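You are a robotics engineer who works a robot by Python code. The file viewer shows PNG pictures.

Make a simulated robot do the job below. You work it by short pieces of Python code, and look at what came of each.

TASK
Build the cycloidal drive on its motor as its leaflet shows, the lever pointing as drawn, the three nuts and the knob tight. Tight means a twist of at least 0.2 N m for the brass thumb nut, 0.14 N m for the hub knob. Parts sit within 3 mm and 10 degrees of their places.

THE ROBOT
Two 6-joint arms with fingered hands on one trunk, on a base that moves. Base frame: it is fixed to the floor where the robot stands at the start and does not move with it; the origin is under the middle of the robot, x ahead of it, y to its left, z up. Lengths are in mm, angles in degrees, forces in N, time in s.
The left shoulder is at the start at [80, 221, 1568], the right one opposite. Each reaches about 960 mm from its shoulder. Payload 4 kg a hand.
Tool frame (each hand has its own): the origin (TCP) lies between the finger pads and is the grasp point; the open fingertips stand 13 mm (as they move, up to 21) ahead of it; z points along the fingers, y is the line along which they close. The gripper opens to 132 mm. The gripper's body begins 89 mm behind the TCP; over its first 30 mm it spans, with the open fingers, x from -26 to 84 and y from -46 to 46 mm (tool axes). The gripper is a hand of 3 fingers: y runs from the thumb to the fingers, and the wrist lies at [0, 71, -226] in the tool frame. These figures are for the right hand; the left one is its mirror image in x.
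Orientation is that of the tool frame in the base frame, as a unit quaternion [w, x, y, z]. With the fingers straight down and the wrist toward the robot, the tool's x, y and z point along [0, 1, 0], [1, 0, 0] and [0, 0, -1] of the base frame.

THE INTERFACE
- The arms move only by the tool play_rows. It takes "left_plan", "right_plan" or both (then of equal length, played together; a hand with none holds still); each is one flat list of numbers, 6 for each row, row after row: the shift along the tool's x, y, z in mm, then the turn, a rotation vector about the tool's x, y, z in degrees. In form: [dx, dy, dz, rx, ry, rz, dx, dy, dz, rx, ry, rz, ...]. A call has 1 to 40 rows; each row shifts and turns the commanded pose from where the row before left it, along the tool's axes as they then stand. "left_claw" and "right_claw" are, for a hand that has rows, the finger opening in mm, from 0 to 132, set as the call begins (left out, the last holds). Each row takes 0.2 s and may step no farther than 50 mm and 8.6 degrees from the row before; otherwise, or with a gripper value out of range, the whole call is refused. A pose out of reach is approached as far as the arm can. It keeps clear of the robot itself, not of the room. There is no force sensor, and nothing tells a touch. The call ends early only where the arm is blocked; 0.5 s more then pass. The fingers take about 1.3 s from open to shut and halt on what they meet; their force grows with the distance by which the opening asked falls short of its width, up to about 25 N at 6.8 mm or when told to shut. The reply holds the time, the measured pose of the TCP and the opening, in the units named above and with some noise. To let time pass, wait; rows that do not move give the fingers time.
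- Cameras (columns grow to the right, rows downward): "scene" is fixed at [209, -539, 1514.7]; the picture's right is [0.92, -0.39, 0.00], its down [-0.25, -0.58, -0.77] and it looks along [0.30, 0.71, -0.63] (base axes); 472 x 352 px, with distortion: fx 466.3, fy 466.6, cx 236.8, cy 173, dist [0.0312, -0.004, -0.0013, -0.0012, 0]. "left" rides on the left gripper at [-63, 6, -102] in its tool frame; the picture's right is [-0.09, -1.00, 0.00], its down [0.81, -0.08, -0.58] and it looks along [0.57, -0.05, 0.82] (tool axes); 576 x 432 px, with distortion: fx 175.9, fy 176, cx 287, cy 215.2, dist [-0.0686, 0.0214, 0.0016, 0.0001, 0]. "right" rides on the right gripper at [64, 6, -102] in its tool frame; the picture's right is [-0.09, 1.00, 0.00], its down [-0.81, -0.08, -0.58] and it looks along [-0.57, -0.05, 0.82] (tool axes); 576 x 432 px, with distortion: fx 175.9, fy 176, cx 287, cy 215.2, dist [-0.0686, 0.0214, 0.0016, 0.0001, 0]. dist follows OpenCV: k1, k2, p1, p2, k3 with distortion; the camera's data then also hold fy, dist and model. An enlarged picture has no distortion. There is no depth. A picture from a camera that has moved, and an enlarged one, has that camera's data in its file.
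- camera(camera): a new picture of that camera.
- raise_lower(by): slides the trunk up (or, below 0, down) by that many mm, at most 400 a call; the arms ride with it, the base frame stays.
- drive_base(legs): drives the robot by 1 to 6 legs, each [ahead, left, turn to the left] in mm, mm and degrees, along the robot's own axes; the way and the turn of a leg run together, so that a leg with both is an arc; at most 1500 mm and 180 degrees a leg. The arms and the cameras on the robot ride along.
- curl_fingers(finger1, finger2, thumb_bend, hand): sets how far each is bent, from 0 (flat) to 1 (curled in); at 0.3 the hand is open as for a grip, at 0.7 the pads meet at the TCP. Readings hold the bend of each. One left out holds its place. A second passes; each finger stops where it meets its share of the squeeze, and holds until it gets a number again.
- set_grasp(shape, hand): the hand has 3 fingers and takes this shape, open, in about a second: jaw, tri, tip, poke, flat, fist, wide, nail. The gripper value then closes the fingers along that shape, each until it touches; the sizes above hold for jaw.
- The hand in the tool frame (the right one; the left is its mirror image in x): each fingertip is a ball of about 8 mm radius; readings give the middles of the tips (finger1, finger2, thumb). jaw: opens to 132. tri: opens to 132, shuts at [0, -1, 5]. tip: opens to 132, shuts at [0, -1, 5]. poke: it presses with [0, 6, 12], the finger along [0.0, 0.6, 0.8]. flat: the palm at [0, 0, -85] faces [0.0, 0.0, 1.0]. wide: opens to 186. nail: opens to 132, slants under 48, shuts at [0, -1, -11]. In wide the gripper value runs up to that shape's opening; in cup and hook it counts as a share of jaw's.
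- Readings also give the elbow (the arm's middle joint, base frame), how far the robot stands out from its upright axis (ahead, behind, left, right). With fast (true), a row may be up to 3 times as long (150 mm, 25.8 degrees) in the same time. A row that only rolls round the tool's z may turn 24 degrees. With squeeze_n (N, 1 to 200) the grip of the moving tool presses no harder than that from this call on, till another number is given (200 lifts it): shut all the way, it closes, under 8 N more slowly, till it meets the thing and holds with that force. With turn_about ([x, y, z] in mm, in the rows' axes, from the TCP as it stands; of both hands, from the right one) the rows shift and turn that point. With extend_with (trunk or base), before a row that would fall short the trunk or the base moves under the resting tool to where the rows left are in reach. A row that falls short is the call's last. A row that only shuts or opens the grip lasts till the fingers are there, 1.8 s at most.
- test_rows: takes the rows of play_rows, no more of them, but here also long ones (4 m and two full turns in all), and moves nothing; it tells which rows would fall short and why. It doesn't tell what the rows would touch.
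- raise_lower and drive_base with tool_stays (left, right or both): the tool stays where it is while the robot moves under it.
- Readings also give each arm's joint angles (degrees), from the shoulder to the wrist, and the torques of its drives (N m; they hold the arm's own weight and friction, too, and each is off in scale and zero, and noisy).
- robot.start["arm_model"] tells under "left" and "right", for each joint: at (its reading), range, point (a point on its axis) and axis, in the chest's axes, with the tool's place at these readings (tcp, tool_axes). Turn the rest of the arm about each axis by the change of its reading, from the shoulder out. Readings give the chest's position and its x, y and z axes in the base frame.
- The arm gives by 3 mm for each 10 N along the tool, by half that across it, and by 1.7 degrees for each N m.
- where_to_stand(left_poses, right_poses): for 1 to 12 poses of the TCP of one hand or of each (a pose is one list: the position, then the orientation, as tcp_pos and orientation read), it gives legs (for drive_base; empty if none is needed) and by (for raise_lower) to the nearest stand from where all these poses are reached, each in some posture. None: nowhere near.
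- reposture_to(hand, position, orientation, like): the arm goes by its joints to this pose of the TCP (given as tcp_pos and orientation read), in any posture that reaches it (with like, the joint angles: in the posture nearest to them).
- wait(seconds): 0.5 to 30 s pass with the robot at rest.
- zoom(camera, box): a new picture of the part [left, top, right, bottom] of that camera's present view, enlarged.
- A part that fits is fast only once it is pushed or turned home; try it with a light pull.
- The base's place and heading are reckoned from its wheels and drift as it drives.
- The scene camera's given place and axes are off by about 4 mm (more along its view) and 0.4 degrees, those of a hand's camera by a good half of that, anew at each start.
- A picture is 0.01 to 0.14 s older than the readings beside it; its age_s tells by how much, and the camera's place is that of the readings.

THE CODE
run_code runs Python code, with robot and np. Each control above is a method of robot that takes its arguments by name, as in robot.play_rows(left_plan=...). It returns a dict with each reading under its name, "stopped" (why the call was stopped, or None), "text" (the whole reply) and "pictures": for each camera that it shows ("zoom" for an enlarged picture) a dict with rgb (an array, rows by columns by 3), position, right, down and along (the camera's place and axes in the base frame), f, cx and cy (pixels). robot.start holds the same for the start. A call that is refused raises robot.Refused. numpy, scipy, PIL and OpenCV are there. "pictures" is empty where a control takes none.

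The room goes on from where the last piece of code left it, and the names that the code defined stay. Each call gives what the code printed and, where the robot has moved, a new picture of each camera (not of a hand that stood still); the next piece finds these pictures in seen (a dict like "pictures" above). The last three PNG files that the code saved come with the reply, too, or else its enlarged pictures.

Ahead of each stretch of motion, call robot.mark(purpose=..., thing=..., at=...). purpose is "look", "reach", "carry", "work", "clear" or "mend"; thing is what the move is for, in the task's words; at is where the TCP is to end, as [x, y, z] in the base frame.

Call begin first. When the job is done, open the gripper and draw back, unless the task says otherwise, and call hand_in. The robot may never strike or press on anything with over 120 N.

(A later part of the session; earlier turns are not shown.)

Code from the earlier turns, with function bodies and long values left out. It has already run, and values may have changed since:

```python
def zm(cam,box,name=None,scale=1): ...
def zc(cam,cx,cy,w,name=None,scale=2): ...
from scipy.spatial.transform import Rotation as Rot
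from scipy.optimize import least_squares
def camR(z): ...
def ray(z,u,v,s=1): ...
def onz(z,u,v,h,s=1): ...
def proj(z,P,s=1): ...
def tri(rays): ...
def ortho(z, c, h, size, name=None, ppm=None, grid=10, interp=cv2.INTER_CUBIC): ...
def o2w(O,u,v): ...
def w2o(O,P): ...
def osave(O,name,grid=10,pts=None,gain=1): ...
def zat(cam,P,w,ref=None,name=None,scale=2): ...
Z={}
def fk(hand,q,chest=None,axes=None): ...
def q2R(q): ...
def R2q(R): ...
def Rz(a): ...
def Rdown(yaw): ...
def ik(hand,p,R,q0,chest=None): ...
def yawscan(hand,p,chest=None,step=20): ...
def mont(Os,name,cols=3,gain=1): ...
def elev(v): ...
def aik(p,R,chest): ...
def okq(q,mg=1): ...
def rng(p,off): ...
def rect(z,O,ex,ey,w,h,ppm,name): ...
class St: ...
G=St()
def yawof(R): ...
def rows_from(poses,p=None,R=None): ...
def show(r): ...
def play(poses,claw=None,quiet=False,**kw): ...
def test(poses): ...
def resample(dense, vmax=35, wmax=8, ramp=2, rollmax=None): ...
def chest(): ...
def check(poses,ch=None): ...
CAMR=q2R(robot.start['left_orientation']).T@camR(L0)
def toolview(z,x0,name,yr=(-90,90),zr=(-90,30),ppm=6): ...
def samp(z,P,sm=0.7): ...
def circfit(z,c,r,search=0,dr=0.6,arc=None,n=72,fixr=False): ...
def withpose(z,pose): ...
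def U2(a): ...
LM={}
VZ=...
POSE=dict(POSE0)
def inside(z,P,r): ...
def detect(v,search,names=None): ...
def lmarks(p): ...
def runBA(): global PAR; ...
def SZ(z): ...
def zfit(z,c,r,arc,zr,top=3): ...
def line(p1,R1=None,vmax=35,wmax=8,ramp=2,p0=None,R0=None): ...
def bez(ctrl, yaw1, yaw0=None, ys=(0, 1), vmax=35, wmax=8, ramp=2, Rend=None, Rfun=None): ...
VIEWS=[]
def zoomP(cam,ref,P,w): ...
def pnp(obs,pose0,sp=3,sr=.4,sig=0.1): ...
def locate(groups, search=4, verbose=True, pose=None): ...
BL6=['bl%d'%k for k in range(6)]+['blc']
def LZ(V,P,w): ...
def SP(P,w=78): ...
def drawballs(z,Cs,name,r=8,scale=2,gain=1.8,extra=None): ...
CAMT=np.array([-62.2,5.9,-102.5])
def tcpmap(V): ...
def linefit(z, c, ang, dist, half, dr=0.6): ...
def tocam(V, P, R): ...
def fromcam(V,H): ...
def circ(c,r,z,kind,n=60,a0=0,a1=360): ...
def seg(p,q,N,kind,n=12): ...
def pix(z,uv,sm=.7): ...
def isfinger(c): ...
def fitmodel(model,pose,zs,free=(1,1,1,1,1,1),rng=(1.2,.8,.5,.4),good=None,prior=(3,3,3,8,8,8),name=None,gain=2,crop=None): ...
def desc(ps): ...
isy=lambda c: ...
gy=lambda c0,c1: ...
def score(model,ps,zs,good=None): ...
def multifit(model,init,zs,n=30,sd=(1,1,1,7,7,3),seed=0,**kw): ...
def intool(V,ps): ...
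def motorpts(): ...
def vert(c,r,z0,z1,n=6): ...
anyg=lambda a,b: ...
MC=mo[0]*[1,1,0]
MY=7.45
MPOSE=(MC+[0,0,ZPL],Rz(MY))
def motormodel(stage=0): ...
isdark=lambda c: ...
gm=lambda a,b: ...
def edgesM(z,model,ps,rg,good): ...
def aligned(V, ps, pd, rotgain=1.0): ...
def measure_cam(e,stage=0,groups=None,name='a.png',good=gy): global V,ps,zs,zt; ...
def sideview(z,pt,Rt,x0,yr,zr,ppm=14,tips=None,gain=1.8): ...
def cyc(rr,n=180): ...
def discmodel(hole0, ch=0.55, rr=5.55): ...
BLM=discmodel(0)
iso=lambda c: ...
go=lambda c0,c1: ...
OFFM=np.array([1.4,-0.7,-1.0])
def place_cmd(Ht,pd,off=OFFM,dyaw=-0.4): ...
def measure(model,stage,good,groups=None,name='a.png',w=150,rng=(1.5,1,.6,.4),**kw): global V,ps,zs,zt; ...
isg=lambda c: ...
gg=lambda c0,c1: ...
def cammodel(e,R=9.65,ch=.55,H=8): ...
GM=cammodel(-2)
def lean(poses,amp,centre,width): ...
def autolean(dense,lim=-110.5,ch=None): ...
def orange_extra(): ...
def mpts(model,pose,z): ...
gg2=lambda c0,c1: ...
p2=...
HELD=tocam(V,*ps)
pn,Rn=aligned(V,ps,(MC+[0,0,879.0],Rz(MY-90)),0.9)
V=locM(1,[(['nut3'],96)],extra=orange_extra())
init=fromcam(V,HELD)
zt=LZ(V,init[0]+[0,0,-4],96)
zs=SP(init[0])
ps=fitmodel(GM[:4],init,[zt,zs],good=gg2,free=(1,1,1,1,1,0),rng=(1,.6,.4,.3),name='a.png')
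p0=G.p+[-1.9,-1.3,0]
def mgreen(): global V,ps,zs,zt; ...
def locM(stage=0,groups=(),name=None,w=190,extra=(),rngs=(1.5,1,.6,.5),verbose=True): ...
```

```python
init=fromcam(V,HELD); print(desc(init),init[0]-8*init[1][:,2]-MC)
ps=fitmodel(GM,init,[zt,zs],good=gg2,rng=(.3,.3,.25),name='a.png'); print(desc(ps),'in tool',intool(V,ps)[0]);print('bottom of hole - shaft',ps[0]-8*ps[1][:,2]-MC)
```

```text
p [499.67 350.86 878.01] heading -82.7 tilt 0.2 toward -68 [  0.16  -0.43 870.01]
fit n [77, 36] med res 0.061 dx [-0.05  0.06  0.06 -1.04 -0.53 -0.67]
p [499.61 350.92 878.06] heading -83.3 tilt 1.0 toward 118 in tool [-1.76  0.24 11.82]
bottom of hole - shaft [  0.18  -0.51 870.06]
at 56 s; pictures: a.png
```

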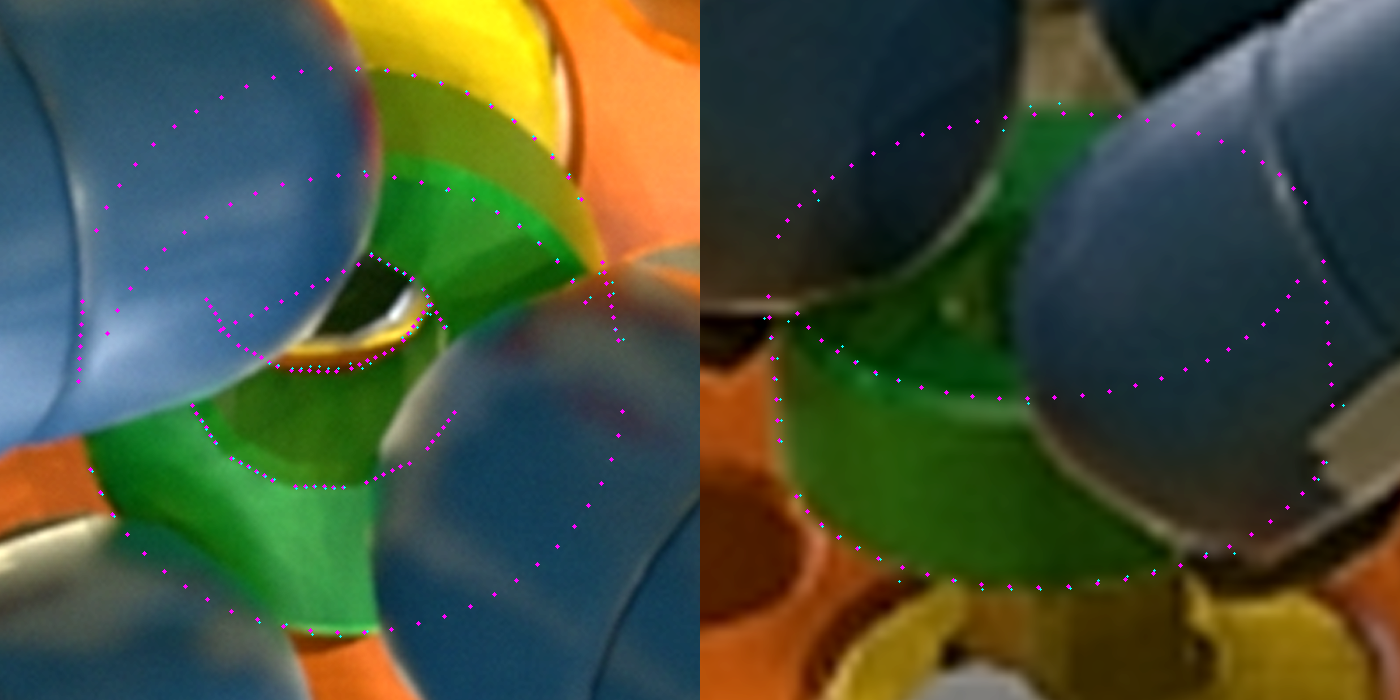

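```python
robot.mark(purpose='carry',thing='green cam',at=(G.p+[0,0,-9]).tolist())
p0=G.p+[-0.15,0.4,0]
r=play([(p0+[0,0,-d],G.R) for d in(.3,.9,1.6,2.4,3.2,4)])
def mgreen():
    global V,ps,zt,zs
    V=locM(1,[(['nut3'],96)],extra=orange_extra())
    init=fromcam(V,HELD); zt=LZ(V,init[0]+[0,0,-4],96); zs=SP(init[0]); zs['mdl']=GM[:4]; print('as held',desc(init))
    ps=fitmodel(GM,init,[zt,zs],good=gg2,rng=(.3,.3,.25),prior=(1,1,1,2,2,2),name='a.png'); print(desc(ps),'in tool',intool(V,ps)[0]);print('bottom of hole - shaft',ps[0]-8*ps[1][:,2]-MC)
mgreen()
```

```text
t 57.3 stop None | tcp [499.6 351.2 886.4] yaw -25.58 | err [ 2.78 -1.7  -1.71] [ 0.06  0.23 -0.22] | w 8.7
   tips [[-12.2, 7.7, 4.0], [12.0, 8.3, 4.3], [0.2, -10.3, 1.9]] q [29.0, 15.2, 0.0, 68.6, -34.1, -107.1, -57.9] chest [75.4, -129.9, 1538.5]
locM n 172 med 0.068 far 1 0.10 | tcp [500.86 352.47 885.23] tcp-cmd [ 4.04 -0.43 -2.88] rot [ 0.11  0.06 -0.39]
as held p [500.18 350.82 873.35] heading -82.7 tilt 0.2 toward -65
fit n [60, 34] med res 0.097 dx [-0.04 -0.18 -0.5   4.3  -0.16  0.3 ]
p [500.14 350.63 872.85] heading -82.3 tilt 4.5 toward -91 in tool [-1.97  0.37 12.38]
bottom of hole - shaft [  0.65  -0.05 864.87]
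at 57 s; pictures: scene, left, a.png
```

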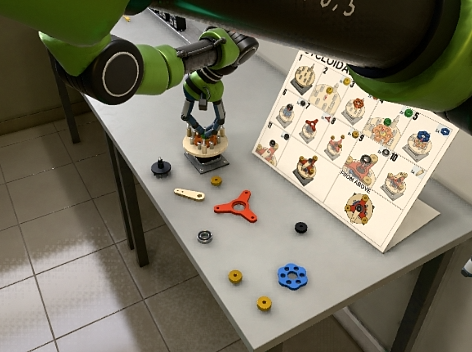

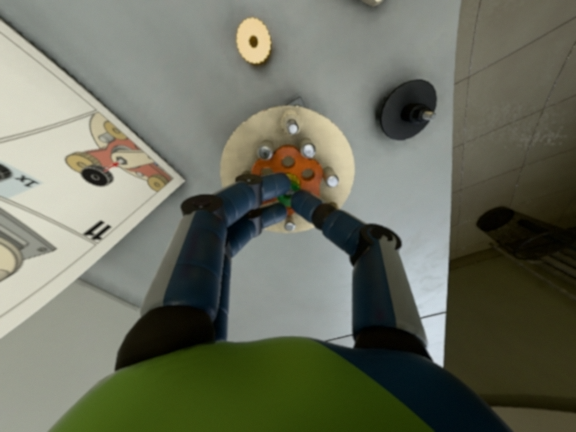

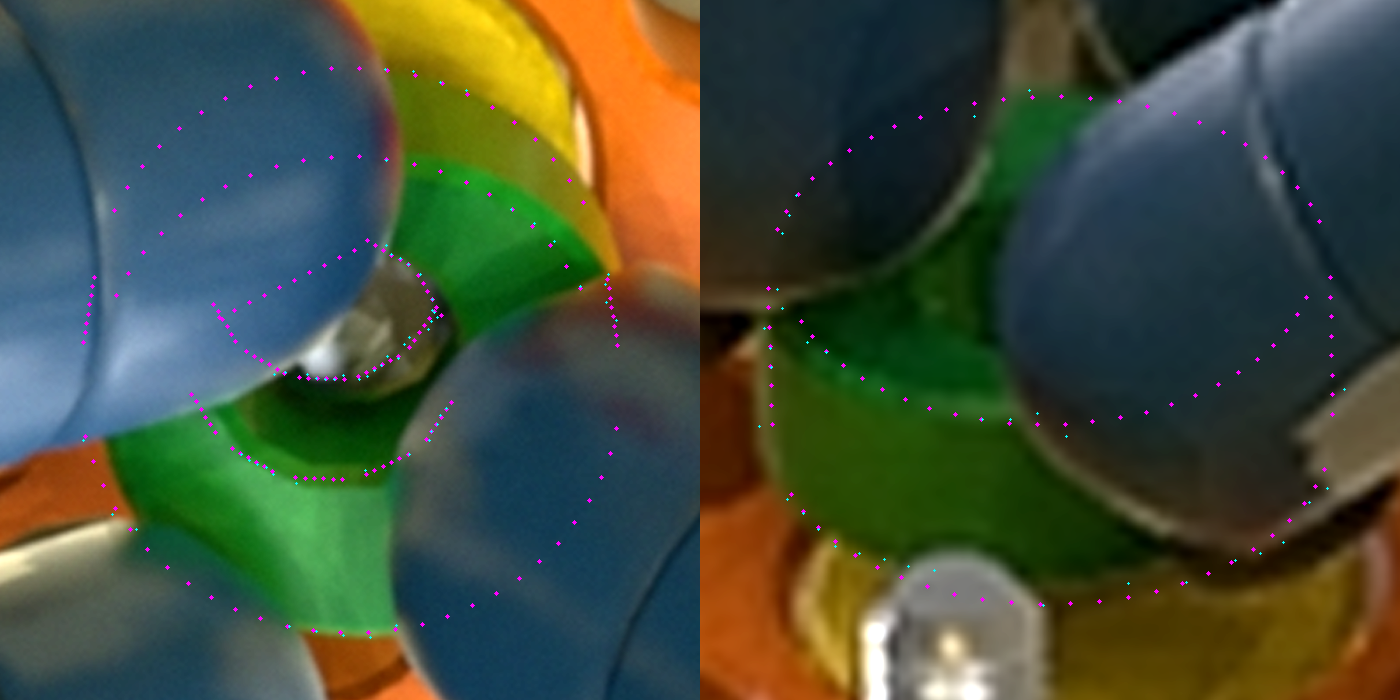

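```python
p0=G.p+[-0.6,0.3,0]
r=play([(p0+[0,0,-d],G.R) for d in(1.2,2.5,3.8)],quiet=True)
robot.mark(purpose='clear',thing='green cam',at=G.p.tolist())
r=play([(G.p,G.R)],claw=15)
V=locM(1,[(['nut3'],96)],extra=orange_extra())
init=(MC+[0,0,869.55],Rz(MY-90)); zt=LZ(V,init[0]+[0,0,-4],96); zs=SP(init[0]); zs['mdl']=GM[:4]
ps=fitmodel(GM[:4],init,[zt,zs],good=gg2,free=(1,1,1,1,1,0),rng=(.5,.4,.3),name='a.png'); print(desc(ps)); print('cam centre',ps[0]+ps[1]@[-2,0,0]-MC)
drawballs(zs,[],'b.png',gain=1.2)
```

```text
t 59.0 stop None | tcp [496.4 351.2 881.3] yaw -25.58 | err [ 0.18 -2.   -3.01] [ 0.12  0.14 -0.22] | w 15.7
   tips [[-11.8, 16.4, 4.3], [11.7, 16.2, 4.7], [0.2, -17.2, 4.3]] q [29.2, 15.1, 0.0, 68.1, -34.0, -106.6, -57.8] chest [76.1, -129.6, 1538.9]
locM n 165 med 0.056 far 1 0.01 | tcp [499.56 353.21 882.3 ] tcp-cmd [ 3.34  0.01 -2.02] rot [ 0.09  0.1  -0.45]
fit n [66, 52] med res 0.048 dx [-0.06  0.08 -0.2   0.15  0.04  0.  ]
p [499.43 351.39 869.35] heading -82.6 tilt 0.2 toward -74
cam centre [ -0.32   2.06 869.36]
at 59 s; pictures: scene, left, a.png, b.png
```

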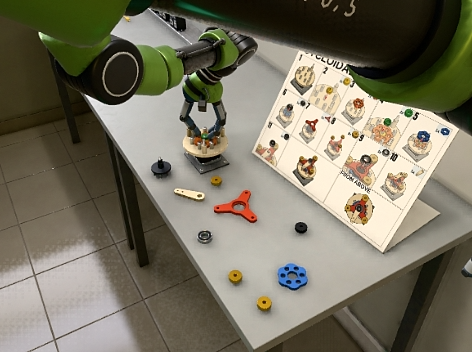

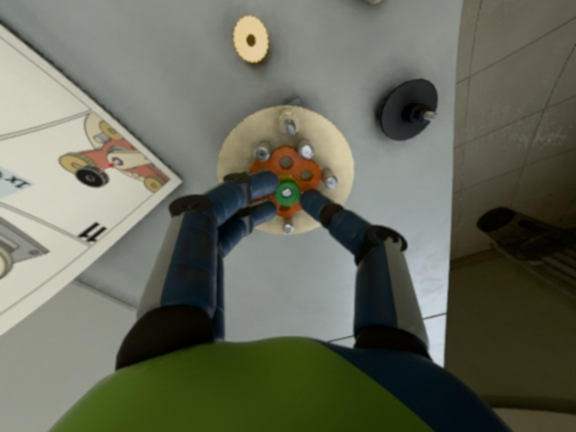

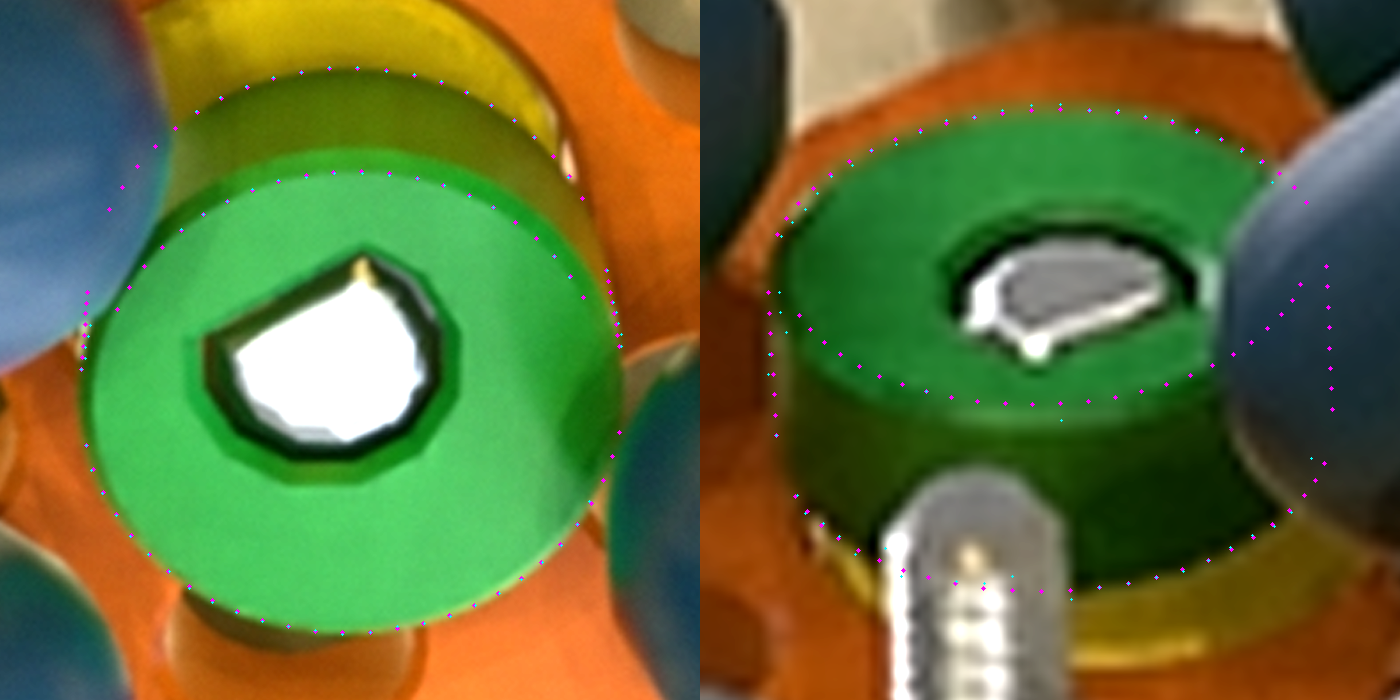

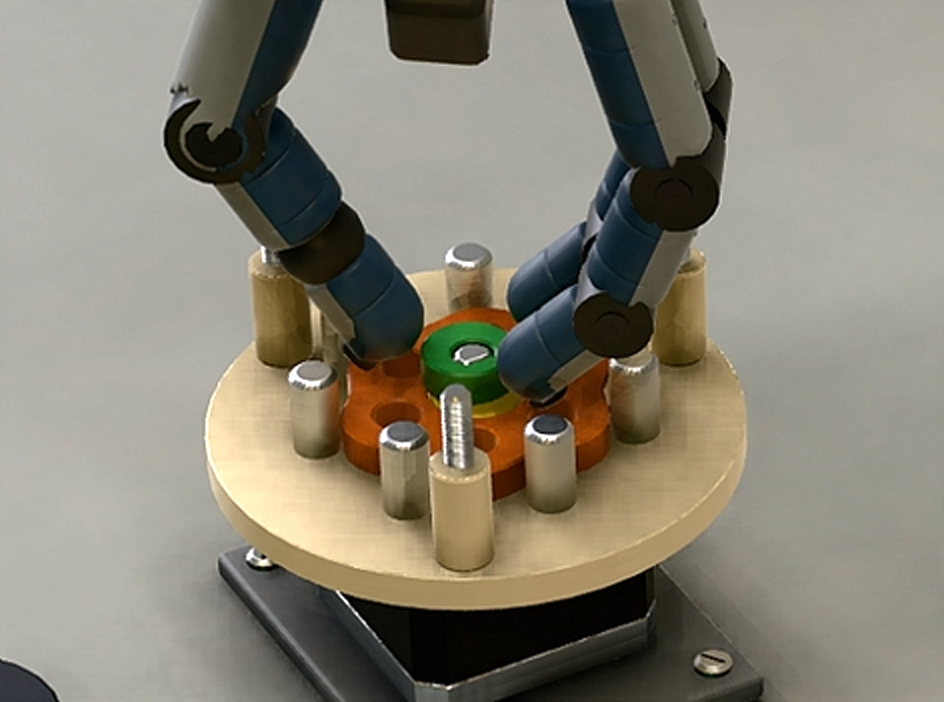

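```python
GCC=ps[0]+ps[1]@[-2,0,0]
robot.mark(purpose='clear',thing='green cam',at=(G.p+[0,0,45]).tolist())
r=robot.raise_lower(by=45); G.last=r; G.p=G.p+[0,0,45]; show(r); print(r['trunk travel left (down, up)'])
BP=(np.r_[LM['blc'][0][:2],805.25],Rz(PAR['ba']+60))
YB=99.6
pg=np.r_[(BP[0]-Rdown(YB)@[-1.0,-0.8,0])[:2],833]-np.array([-0.3,0,-1.8])
dense=bez([G.p+[10,-50,15],pg+[0,100,70],pg+[0,0,35],pg],YB,ys=(0.1,0.9),vmax=3,wmax=.8,ramp=0)
poses=resample([(G.p,G.R)]+autolean(dense,-112),vmax=35,ramp=2); print(check(poses)); test(poses)
for p,R in poses[:6]: print(p,round(yawof(R)),R[:,2])
```

```text
t 60.3 stop None | tcp [498.8 351.5 926.8] yaw -25.58 | err [ 2.58 -1.7  -2.51] [ 0.12  0.14 -0.22] | w 15.1
   tips [[-12.2, 15.6, 6.3], [11.7, 16.2, 4.7], [0.2, -17.2, 4.3]] q [29.2, 15.3, 0.0, 67.8, -34.0, -106.4, -57.7] chest [76.3, -130.4, 1584.8]
[-836.0, 4.0]
21 rows; q min [ -12.   -1.    0.   66.  -33. -110.  -57.] max [ 28.  15.   0.  87.  43. -61.  94.] jump 12.0
True
21 rows; every row is in reach
left fingertips at the last pose, as now bent (base frame): [[532.0, -44.0, 828.0], [508.0, -48.0, 829.0], [526.0, -79.0, 830.0]]
[498.03 342.18 931.32] -25 [-0.01  0.   -1.  ]
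[500.79 319.66 932.27] -25 [ 0.02 -0.01 -1.  ]
[503.85 288.82 931.14] -23 [ 0.12 -0.05 -0.99]
[506.54 257.51 928.6 ] -17 [ 0.21 -0.06 -0.98]
[508.85 227.91 925.35] -9 [ 0.26 -0.04 -0.97]
[510.77 201.31 921.87] -2 [ 0.28 -0.01 -0.96]
at 60 s; pictures: scene, right, left
```

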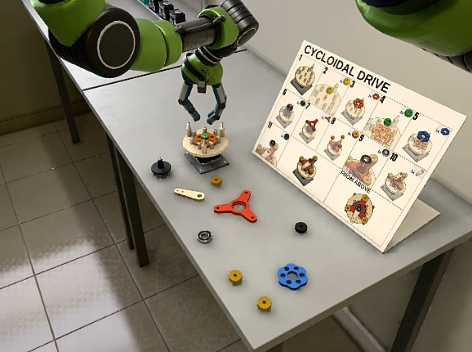

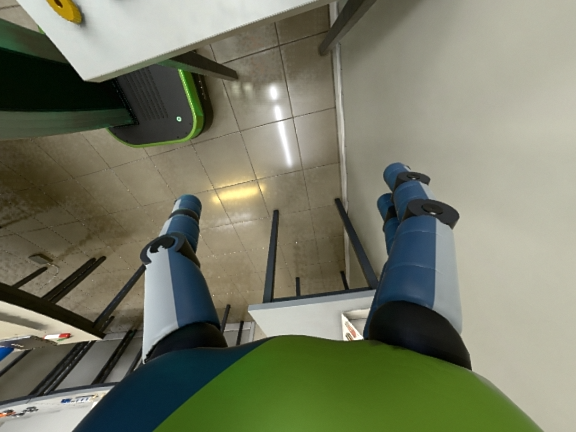

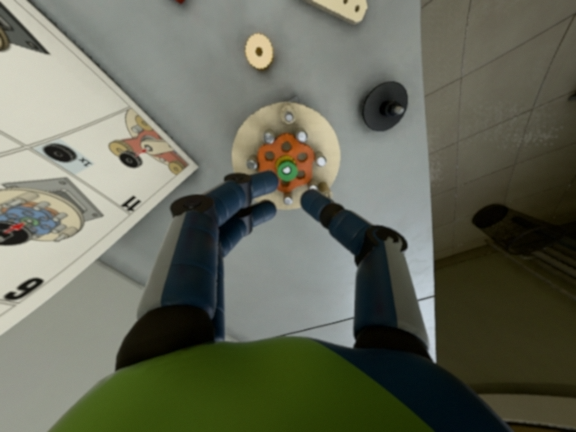

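```python
robot.mark(purpose='reach',thing='blue disc',at=[524,-61,817])
r=play(poses,claw=48)
GB=[(['knob'],96),(['nut1'],96),(['nut2'],96),(['spc','sp1','sp0'],130)]
V=locate(GB+[(BL6,96)])
pt,Rt=tcpmap(V); print(pt,yawof(Rt),'tcp-cmd',pt-G.p,'disc in tool',Rt.T@(BP[0]-pt))
```

```text
t 65.1 stop None | tcp [524.4 -62.1 834.1] yaw 99.29 | err [ 1.03 -1.96 -0.7 ] [-0.11 -0.01 -0.31] | w 47.2
   tips [[-11.9, 31.8, 5.9], [12.1, 32.3, 5.3], [-0.8, -32.7, 4.1]] q [-12.6, 3.2, 0.0, 66.9, 43.2, -60.8, 93.1] chest [75.7, -130.7, 1583.4]
corr [-0.74  1.91  1.2  -0.13  0.09 -0.26] resid {'bl0': 0.32, 'bl1': 0.33, 'bl2': 0.35, 'bl3': 0.08, 'bl4': 0.1, 'bl5': 0.13, 'blc': 0.33, 'sp1': 0.01, 'nut1': 0.04, 'nut2': 0.05, 'knob': 0.11}
cam in commanded tool frame [ -64.32    7.33 -100.2 ] [0.29 0.19 0.47]
[524.83 -58.45 832.74] 99.13024127675288 tcp-cmd [ 1.46  1.7  -2.06] disc in tool [ 0.91 -2.05 27.5 ]
at 65 s; pictures: scene, left, 299_zoom.png, 300_zoom.png, 301_zoom.png
```

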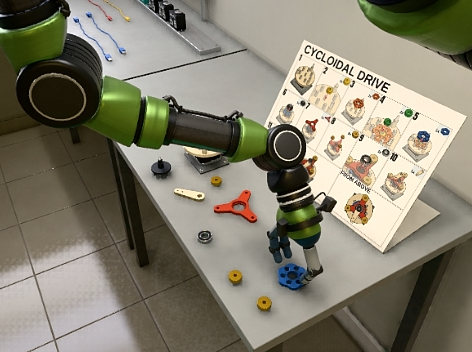

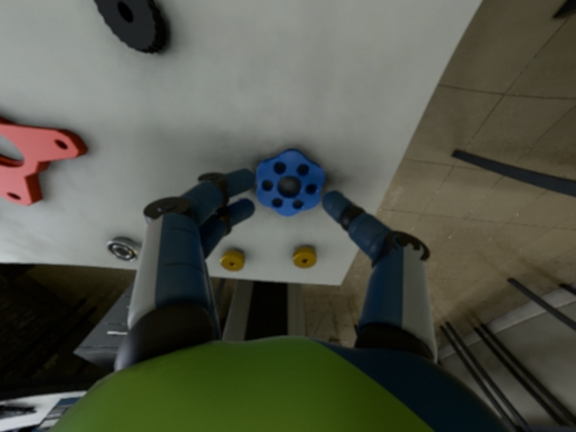

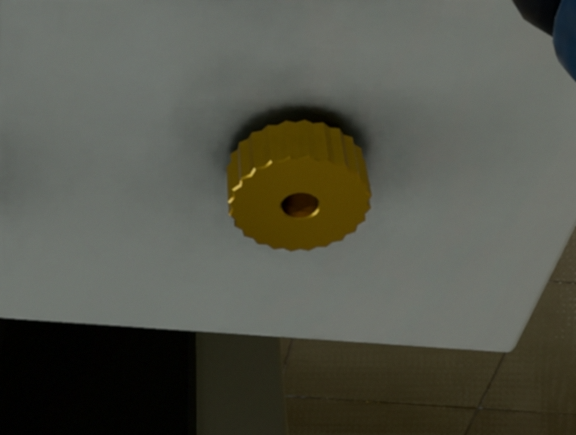

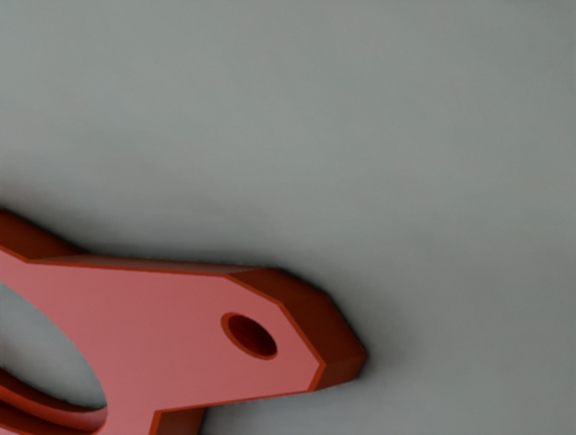

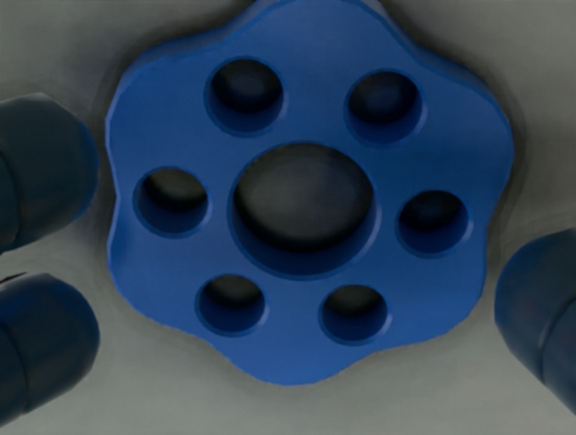

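```python
want=np.r_[(BP[0]-Rt@[-0.5,-0.6,0])[:2],816.4]; d=want-pt; print(d)
r=play(bez([G.p+[d[0],d[1],d[2]/2],G.p+d],YB,vmax=7,ramp=1),quiet=True)
GB=[(['knob'],96),(['nut1'],96),(['nut2'],96),(['sp1'],96),(['bear'],96)]
V=locate(GB+[(BL6,110)],verbose=False); pt,Rt=tcpmap(V); print(pt,'tcp-cmd',pt-G.p,'disc in tool',Rt.T@(BP[0]-pt))
assert pt[2]<817.6
r=play([(G.p,G.R)],claw=0,squeeze_n=12)
isb=lambda c:(c[...,2]>c[...,1]*1.45)&(c[...,2]>c[...,0]*2.2)
isf2=lambda c:isfinger(c)&~isb(c)
gb=lambda c0,c1:(isb(c0)|isb(c1))&~(isf2(c0)|isf2(c1))
V=locate(GB,verbose=False); pt,Rt=tcpmap(V); print(pt,'tcp-cmd',pt-G.p)
zt=LZ(V,BP[0],150); zs=SP(BP[0]+[0,0,5])
ps=fitmodel(BLM,BP,[zt,zs],good=gb,rng=(2,1.2,.6,.4),name='a.png');print(desc(ps),intool(V,ps)[0])
```

```text
[ -1.23  -1.8  -16.34]
[522.08 -59.43 817.55] tcp-cmd [-0.06  2.52 -0.91] disc in tool [-1.9  -1.54 12.31]
t 67.4 stop None | tcp [521.5 -62.9 819. ] yaw 99.29 | err [-0.64 -0.95  0.54] [-0.22 -0.13 -0.31] | w 42.5
   tips [[-11.5, 29.5, 4.9], [12.0, 30.2, 5.3], [0.6, -28.7, 3.7]] q [-13.0, 4.2, 0.0, 63.0, 44.5, -58.4, 90.9] chest [75.5, -130.8, 1583.4]
[522.28 -60.42 818.37] tcp-cmd [ 0.14  1.53 -0.09]
fit n [187, 175] med res 0.063 dx [ 0.04 -1.05  0.01 -0.16  0.05 -0.13]
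p [524.23 -61.81 805.26] heading 99.1 tilt 0.2 toward 72 [-1.68 -1.57 13.13]
at 67 s; pictures: scene, left, a.png
```

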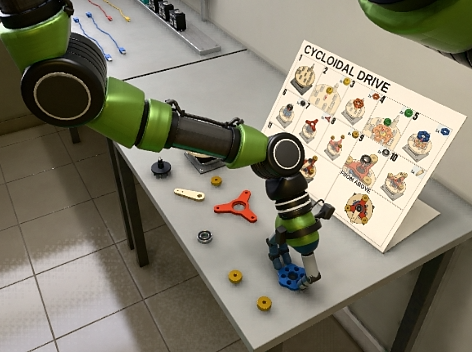

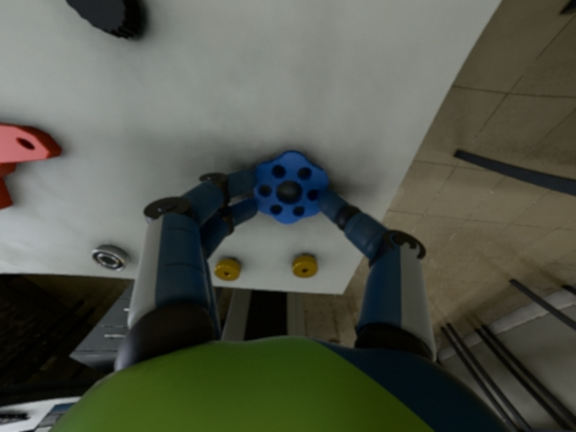

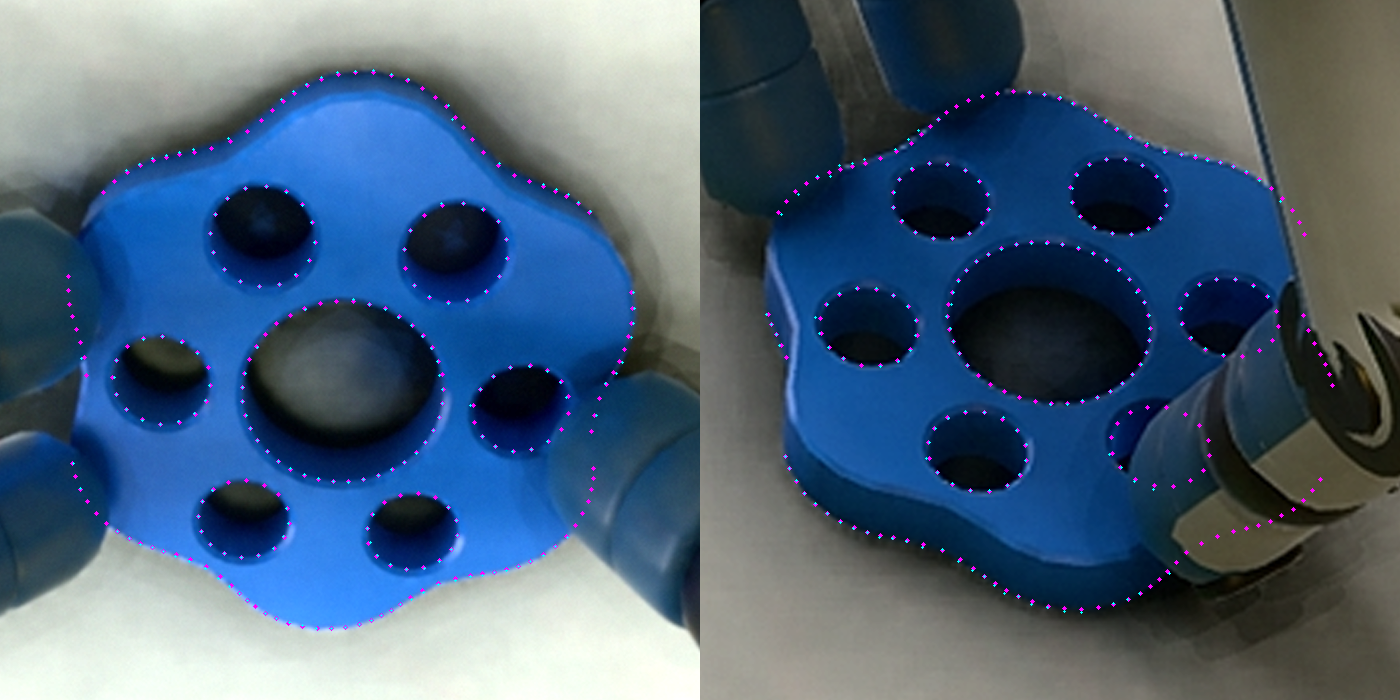

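```python
H0=tocam(V,*ps)
robot.mark(purpose='carry',thing='blue disc',at=[499.2,353,890])
r=play([(G.p+[0,0,d],G.R) for d in(0.4,0.8,1.4,2.0,2.8,4,7,12,16)])
V=locate(GB,verbose=False); pt,Rt=tcpmap(V); print(pt,'tcp-cmd',pt-G.p)
init=fromcam(V,H0); zt=LZ(V,init[0],150); zs=SP(init[0]+[0,0,5])
drawballs(zs,[],'b.png',gain=1.3)
ps=fitmodel(BLM,init,[zt,zs],good=gb,rng=(2,1.2,.6,.4),name='a.png');print(desc(ps),intool(V,ps)[0])
```

```text
t 69.7 stop None | tcp [521.7 -64.2 835.3] yaw 99.29 | err [-0.44 -2.25  0.84] [-0.22 -0.13 -0.31] | w 37.3
   tips [[-11.9, 27.0, 5.0], [12.0, 26.1, 5.2], [-0.2, -26.0, 3.1]] q [-13.1, 2.7, 0.0, 67.9, 43.1, -60.8, 93.7] chest [75.6, -130.7, 1583.4]
[521.5  -61.23 834.38] tcp-cmd [-0.64  0.71 -0.08]
fit n [147, 142] med res 0.065 dx [ 0.03 -0.27 -1.32 -0.87 -1.19 -0.79]
p [523.41 -62.86 819.94] heading 98.2 tilt 1.2 toward 136 [-1.66 -1.83 14.45]
at 70 s; pictures: scene, left, b.png, a.png
```

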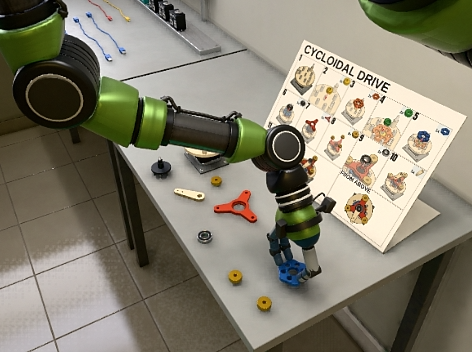

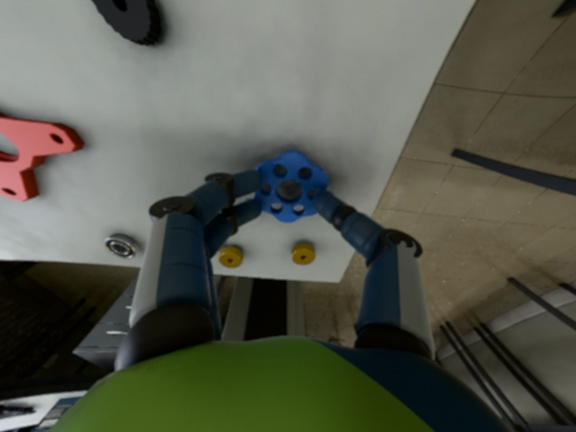

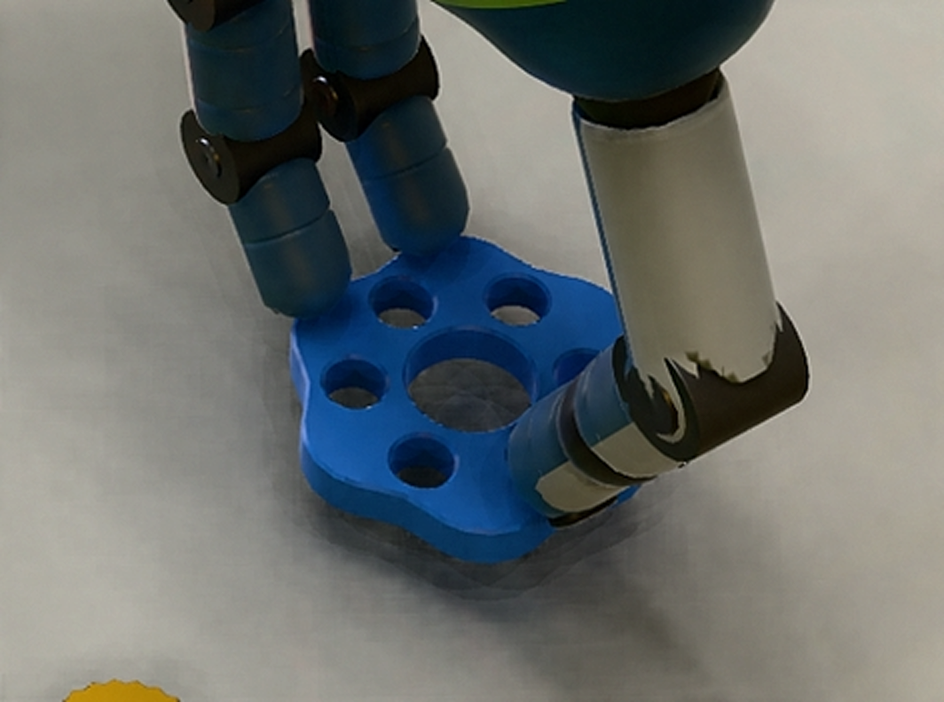

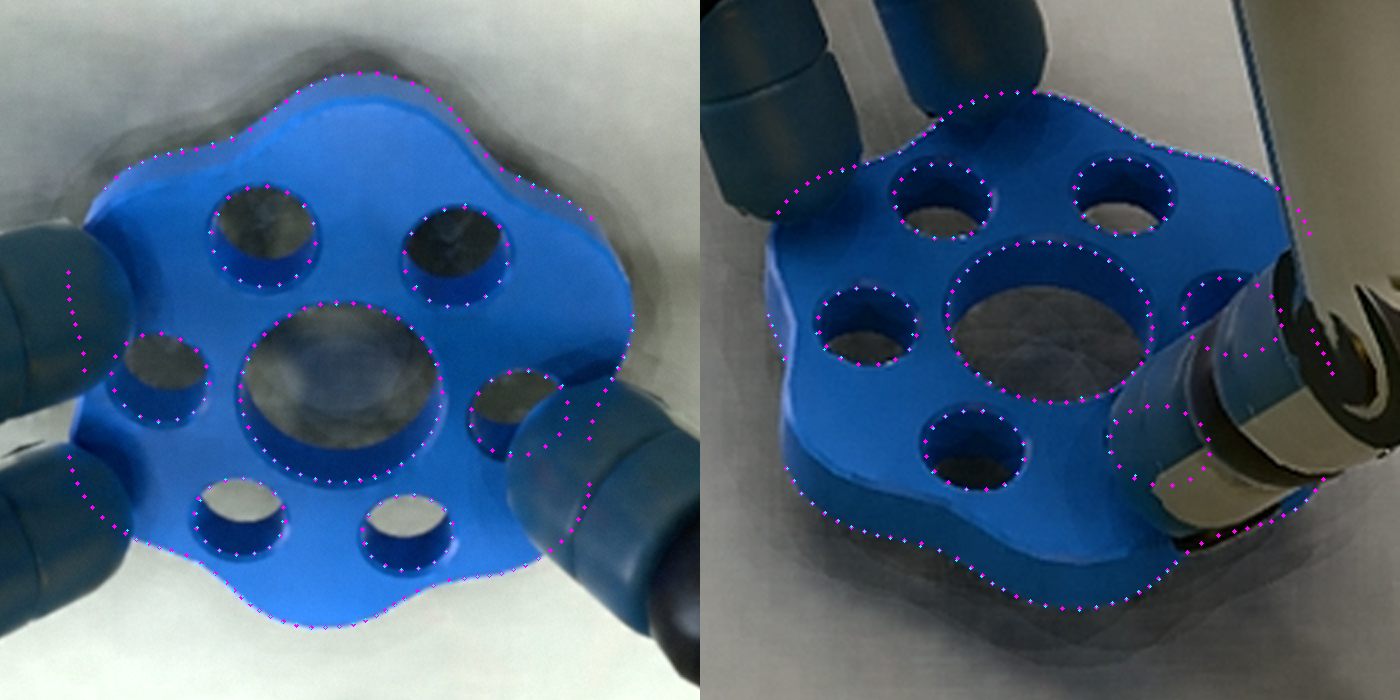

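```python
HELD=tocam(V,*ps); Ht=intool(V,ps)
BC=MC+np.array([-0.28,1.95,0])
pd=(BC+[0,0,871.6+4+8],Rz(187.45))
tgt,R1=place_cmd(Ht,pd,off=np.array([1.0,-0.5,-1.5])); y1=yawof(R1)%360; print(tgt,y1,R1[:,2])
poses=bez([G.p+[0,20,100],tgt+[0,-80,55],tgt+[0,0,60],tgt+[0,0,35],tgt+[0,0,4]],y1,ys=(0.15,0.75),vmax=30,ramp=3,Rend=R1)+[(tgt+[0,0,1.5],R1),(tgt,R1)]; print(check(poses))
assert all(p[2]>925 or np.linalg.norm((p-tgt)[:2])<8 or np.linalg.norm((p-tgt)[:2])>110 for p,R in poses)
r=play(poses)
measure(BLM,1,gb,groups=[(['nut3'],96),(['spc','sp0','sp1','sp2'],96)],rng=(.8,.6,.4)); print(ps[0]-BC)
drawballs(zs,[],'b.png',gain=1.2)
```

```text
[496.79 352.08 899.59] 188.67624762541527 [-0.01 -0.02 -1.  ]
23 rows; q min [-12.  -6.   0.  69.  25. -83.  92.] max [ 42.   3.   0.  95.  43. -52. 140.] jump 6.0
True
t 74.5 stop None | tcp [498.5 351.1 897.2] yaw -171.73 | err [ 1.71 -0.98 -2.39] [-0.26  0.01 -0.4 ] | w 37.1
   tips [[-11.9, 27.0, 5.0], [11.8, 27.0, 5.5], [-0.2, -26.0, 3.1]] q [42.7, 0.7, 0.0, 81.7, 27.9, -52.2, 134.7] chest [74.8, -131.0, 1581.8]
locM n 154 med 0.092 far 5 0.10 | tcp [498.76 352.04 898.32] tcp-cmd [ 1.98 -0.04 -1.27] rot [-0.15  0.1  -0.53]
fit n [146, 172] med res 0.081 dx [-0.02 -0.06 -0.17  0.29  0.23 -0.53]
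p [500.15 353.62 883.65] heading -173.2 tilt 0.4 toward -22 in tool [-1.61 -1.8  14.62]
[  0.93   0.36 883.65]
at 75 s; pictures: scene, left, a.png, b.png
```

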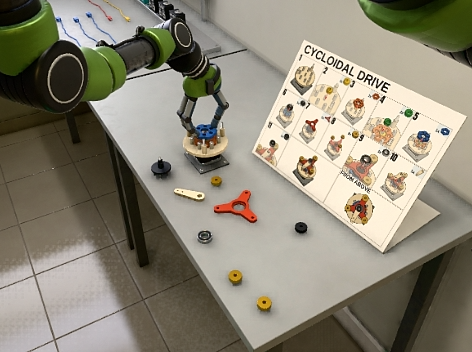

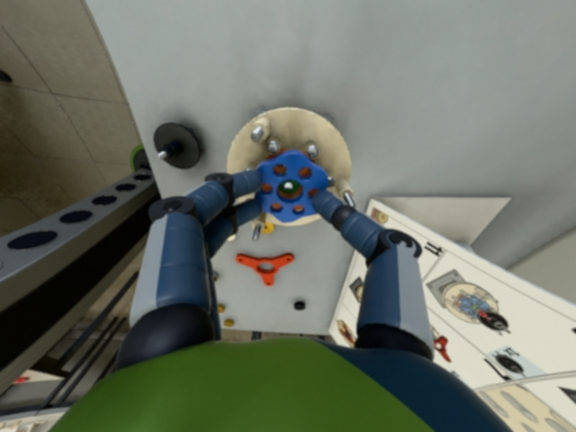

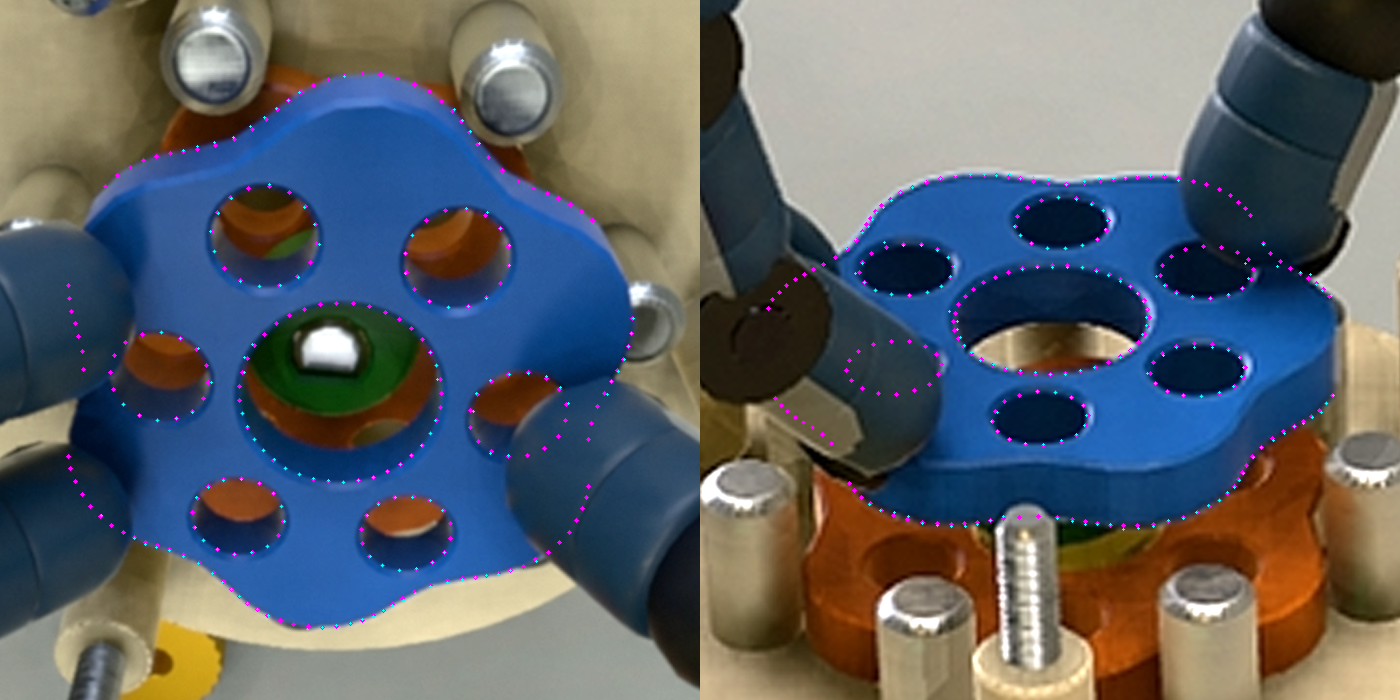

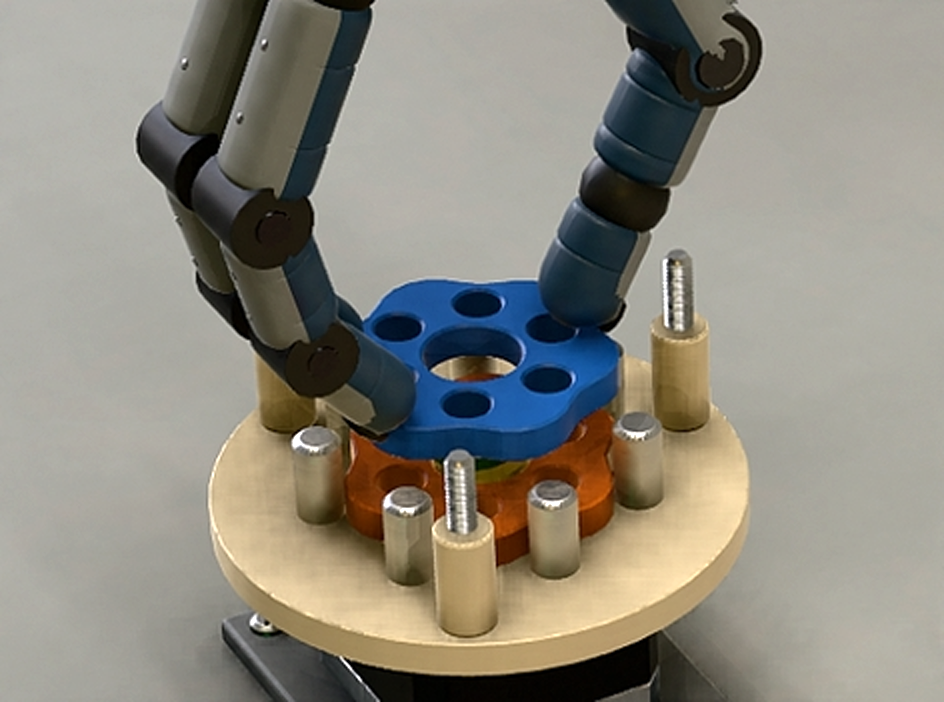

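```python
HELD=tocam(V,*ps)
pn,Rn=aligned(V,ps,(BC+[0,0,875.4],Rz(187.45)),0.9); print(pn-G.p)
r=play([(pn+[0,0,d],Rn) for d in(7,5.5,4.2,3,2,1,0)])
measure(BLM,1,gb,groups=[(['nut3'],96),(['spc','sp0','sp1','sp2'],96)],rng=(.8,.6,.4)); print(ps[0]-BC)
drawballs(zs,[],'b.png',gain=1.2)
```

```text
[-0.99 -0.34 -8.26]
t 76.3 stop None | tcp [495.3 350.  891.4] yaw -171.24 | err [-0.49 -1.74  0.07] [ 0.08 -0.33 -0.51] | w 37.1
   tips [[-11.9, 27.0, 5.0], [11.8, 27.0, 5.5], [-0.2, -26.0, 3.1]] q [42.8, 0.3, 0.0, 80.5, 28.8, -50.2, 133.7] chest [74.9, -131.0, 1581.8]
locM n 172 med 0.087 far 5 0.10 | tcp [497.07 351.26 889.93] tcp-cmd [ 1.27 -0.49 -1.4 ] rot [ 0.17 -0.25 -0.64]
fit n [131, 147] med res 0.079 dx [0.07 0.04 0.09 0.12 0.05 0.  ]
p [498.67 352.93 875.38] heading -172.7 tilt 0.5 toward -119 in tool [-1.63 -1.88 14.52]
[ -0.55  -0.33 875.38]
at 76 s; pictures: scene, left, a.png, b.png
```

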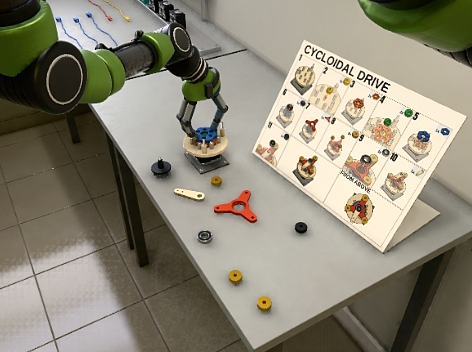

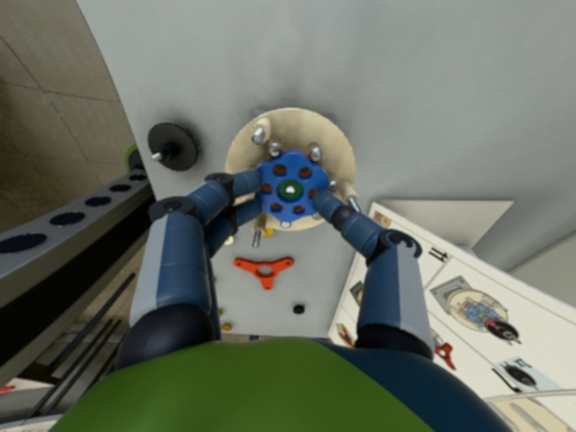

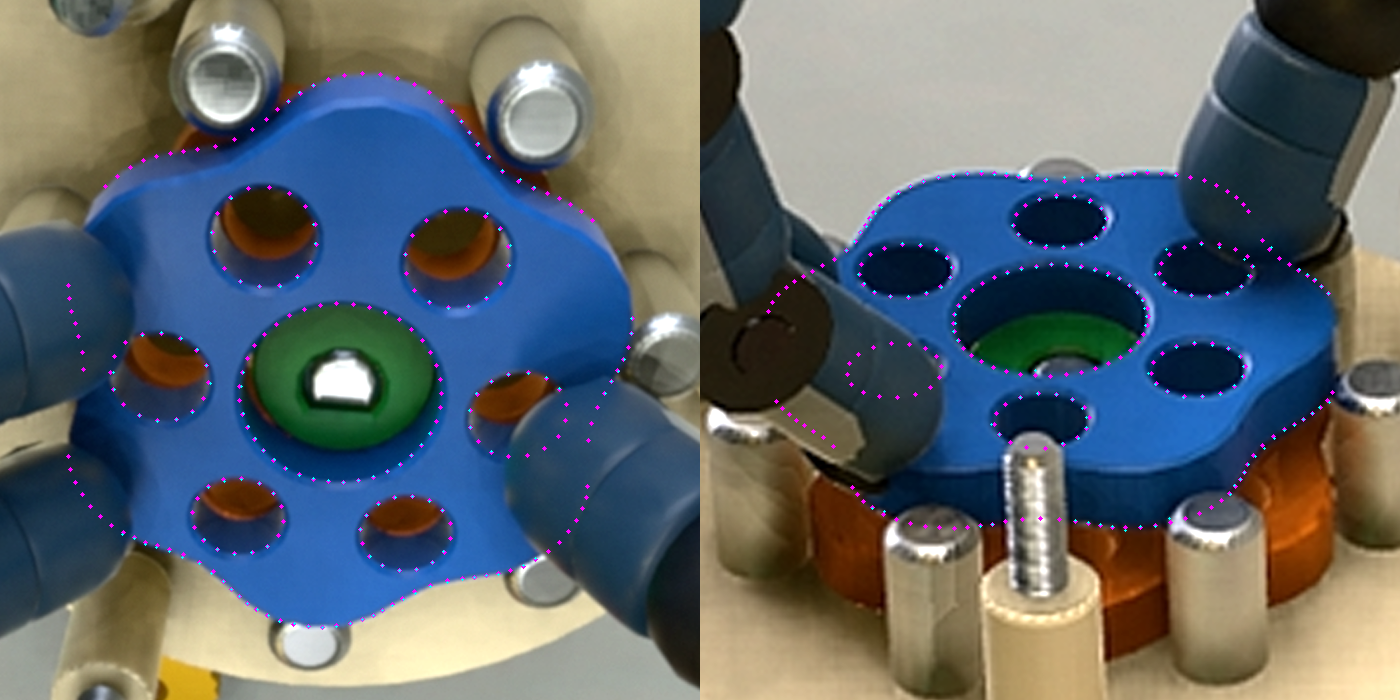

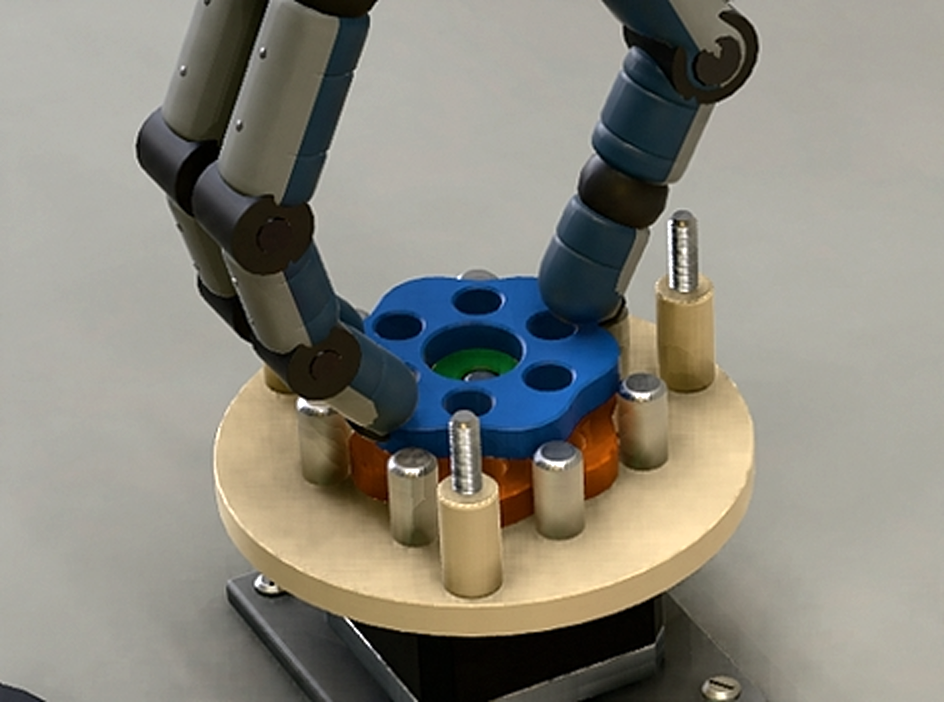

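```python
robot.mark(purpose='clear',thing='blue disc',at=G.p.tolist())
r=play([(G.p,G.R)],claw=44)
V=locM(1,[(['nut3'],96),(['spc','sp0','sp1','sp2'],96)])
init=(BC+[0,0,869.5],Rz(187.45)); zt=LZ(V,init[0],150); zs=SP(init[0])
ps=fitmodel(BLM,init,[zt,zs],good=gb,rng=(1,.6,.4),name='a.png',gain=1.3); print(desc(ps),ps[0]-MC)
BLP=ps
HC=np.array([381.37,341.91,0]); Z['hubL2']=LZ(V,HC+[0,0,820],96); Z['hubS']=SP(HC+[0,0,820])
drawballs(Z['hubS'],[],'b.png',gain=2.2); drawballs(Z['hubL2'],[],'c.png',gain=2.5)
```

```text
t 77.2 stop None | tcp [495.1 349.9 891.3] yaw -171.24 | err [-0.69 -1.84 -0.03] [ 0.08 -0.33 -0.51] | w 43.1
   tips [[-11.9, 29.7, 6.0], [12.9, 29.9, 5.9], [-0.4, -31.3, 4.0]] q [42.9, 0.3, 0.0, 80.5, 28.8, -50.2, 133.7] chest [74.9, -131.0, 1581.8]
locM n 172 med 0.094 far 5 0.06 | tcp [496.94 351.19 889.86] tcp-cmd [ 1.15 -0.56 -1.47] rot [ 0.19 -0.16 -0.64]
fit n [133, 141] med res 0.085 dx [-0.12 -0.18 -0.    0.02 -0.12 -0.85]
p [499.1  353.08 869.5 ] heading -173.4 tilt 0.1 toward -172 [ -0.4    1.77 869.5 ]
at 77 s; pictures: scene, left, a.png, b.png, c.png
```

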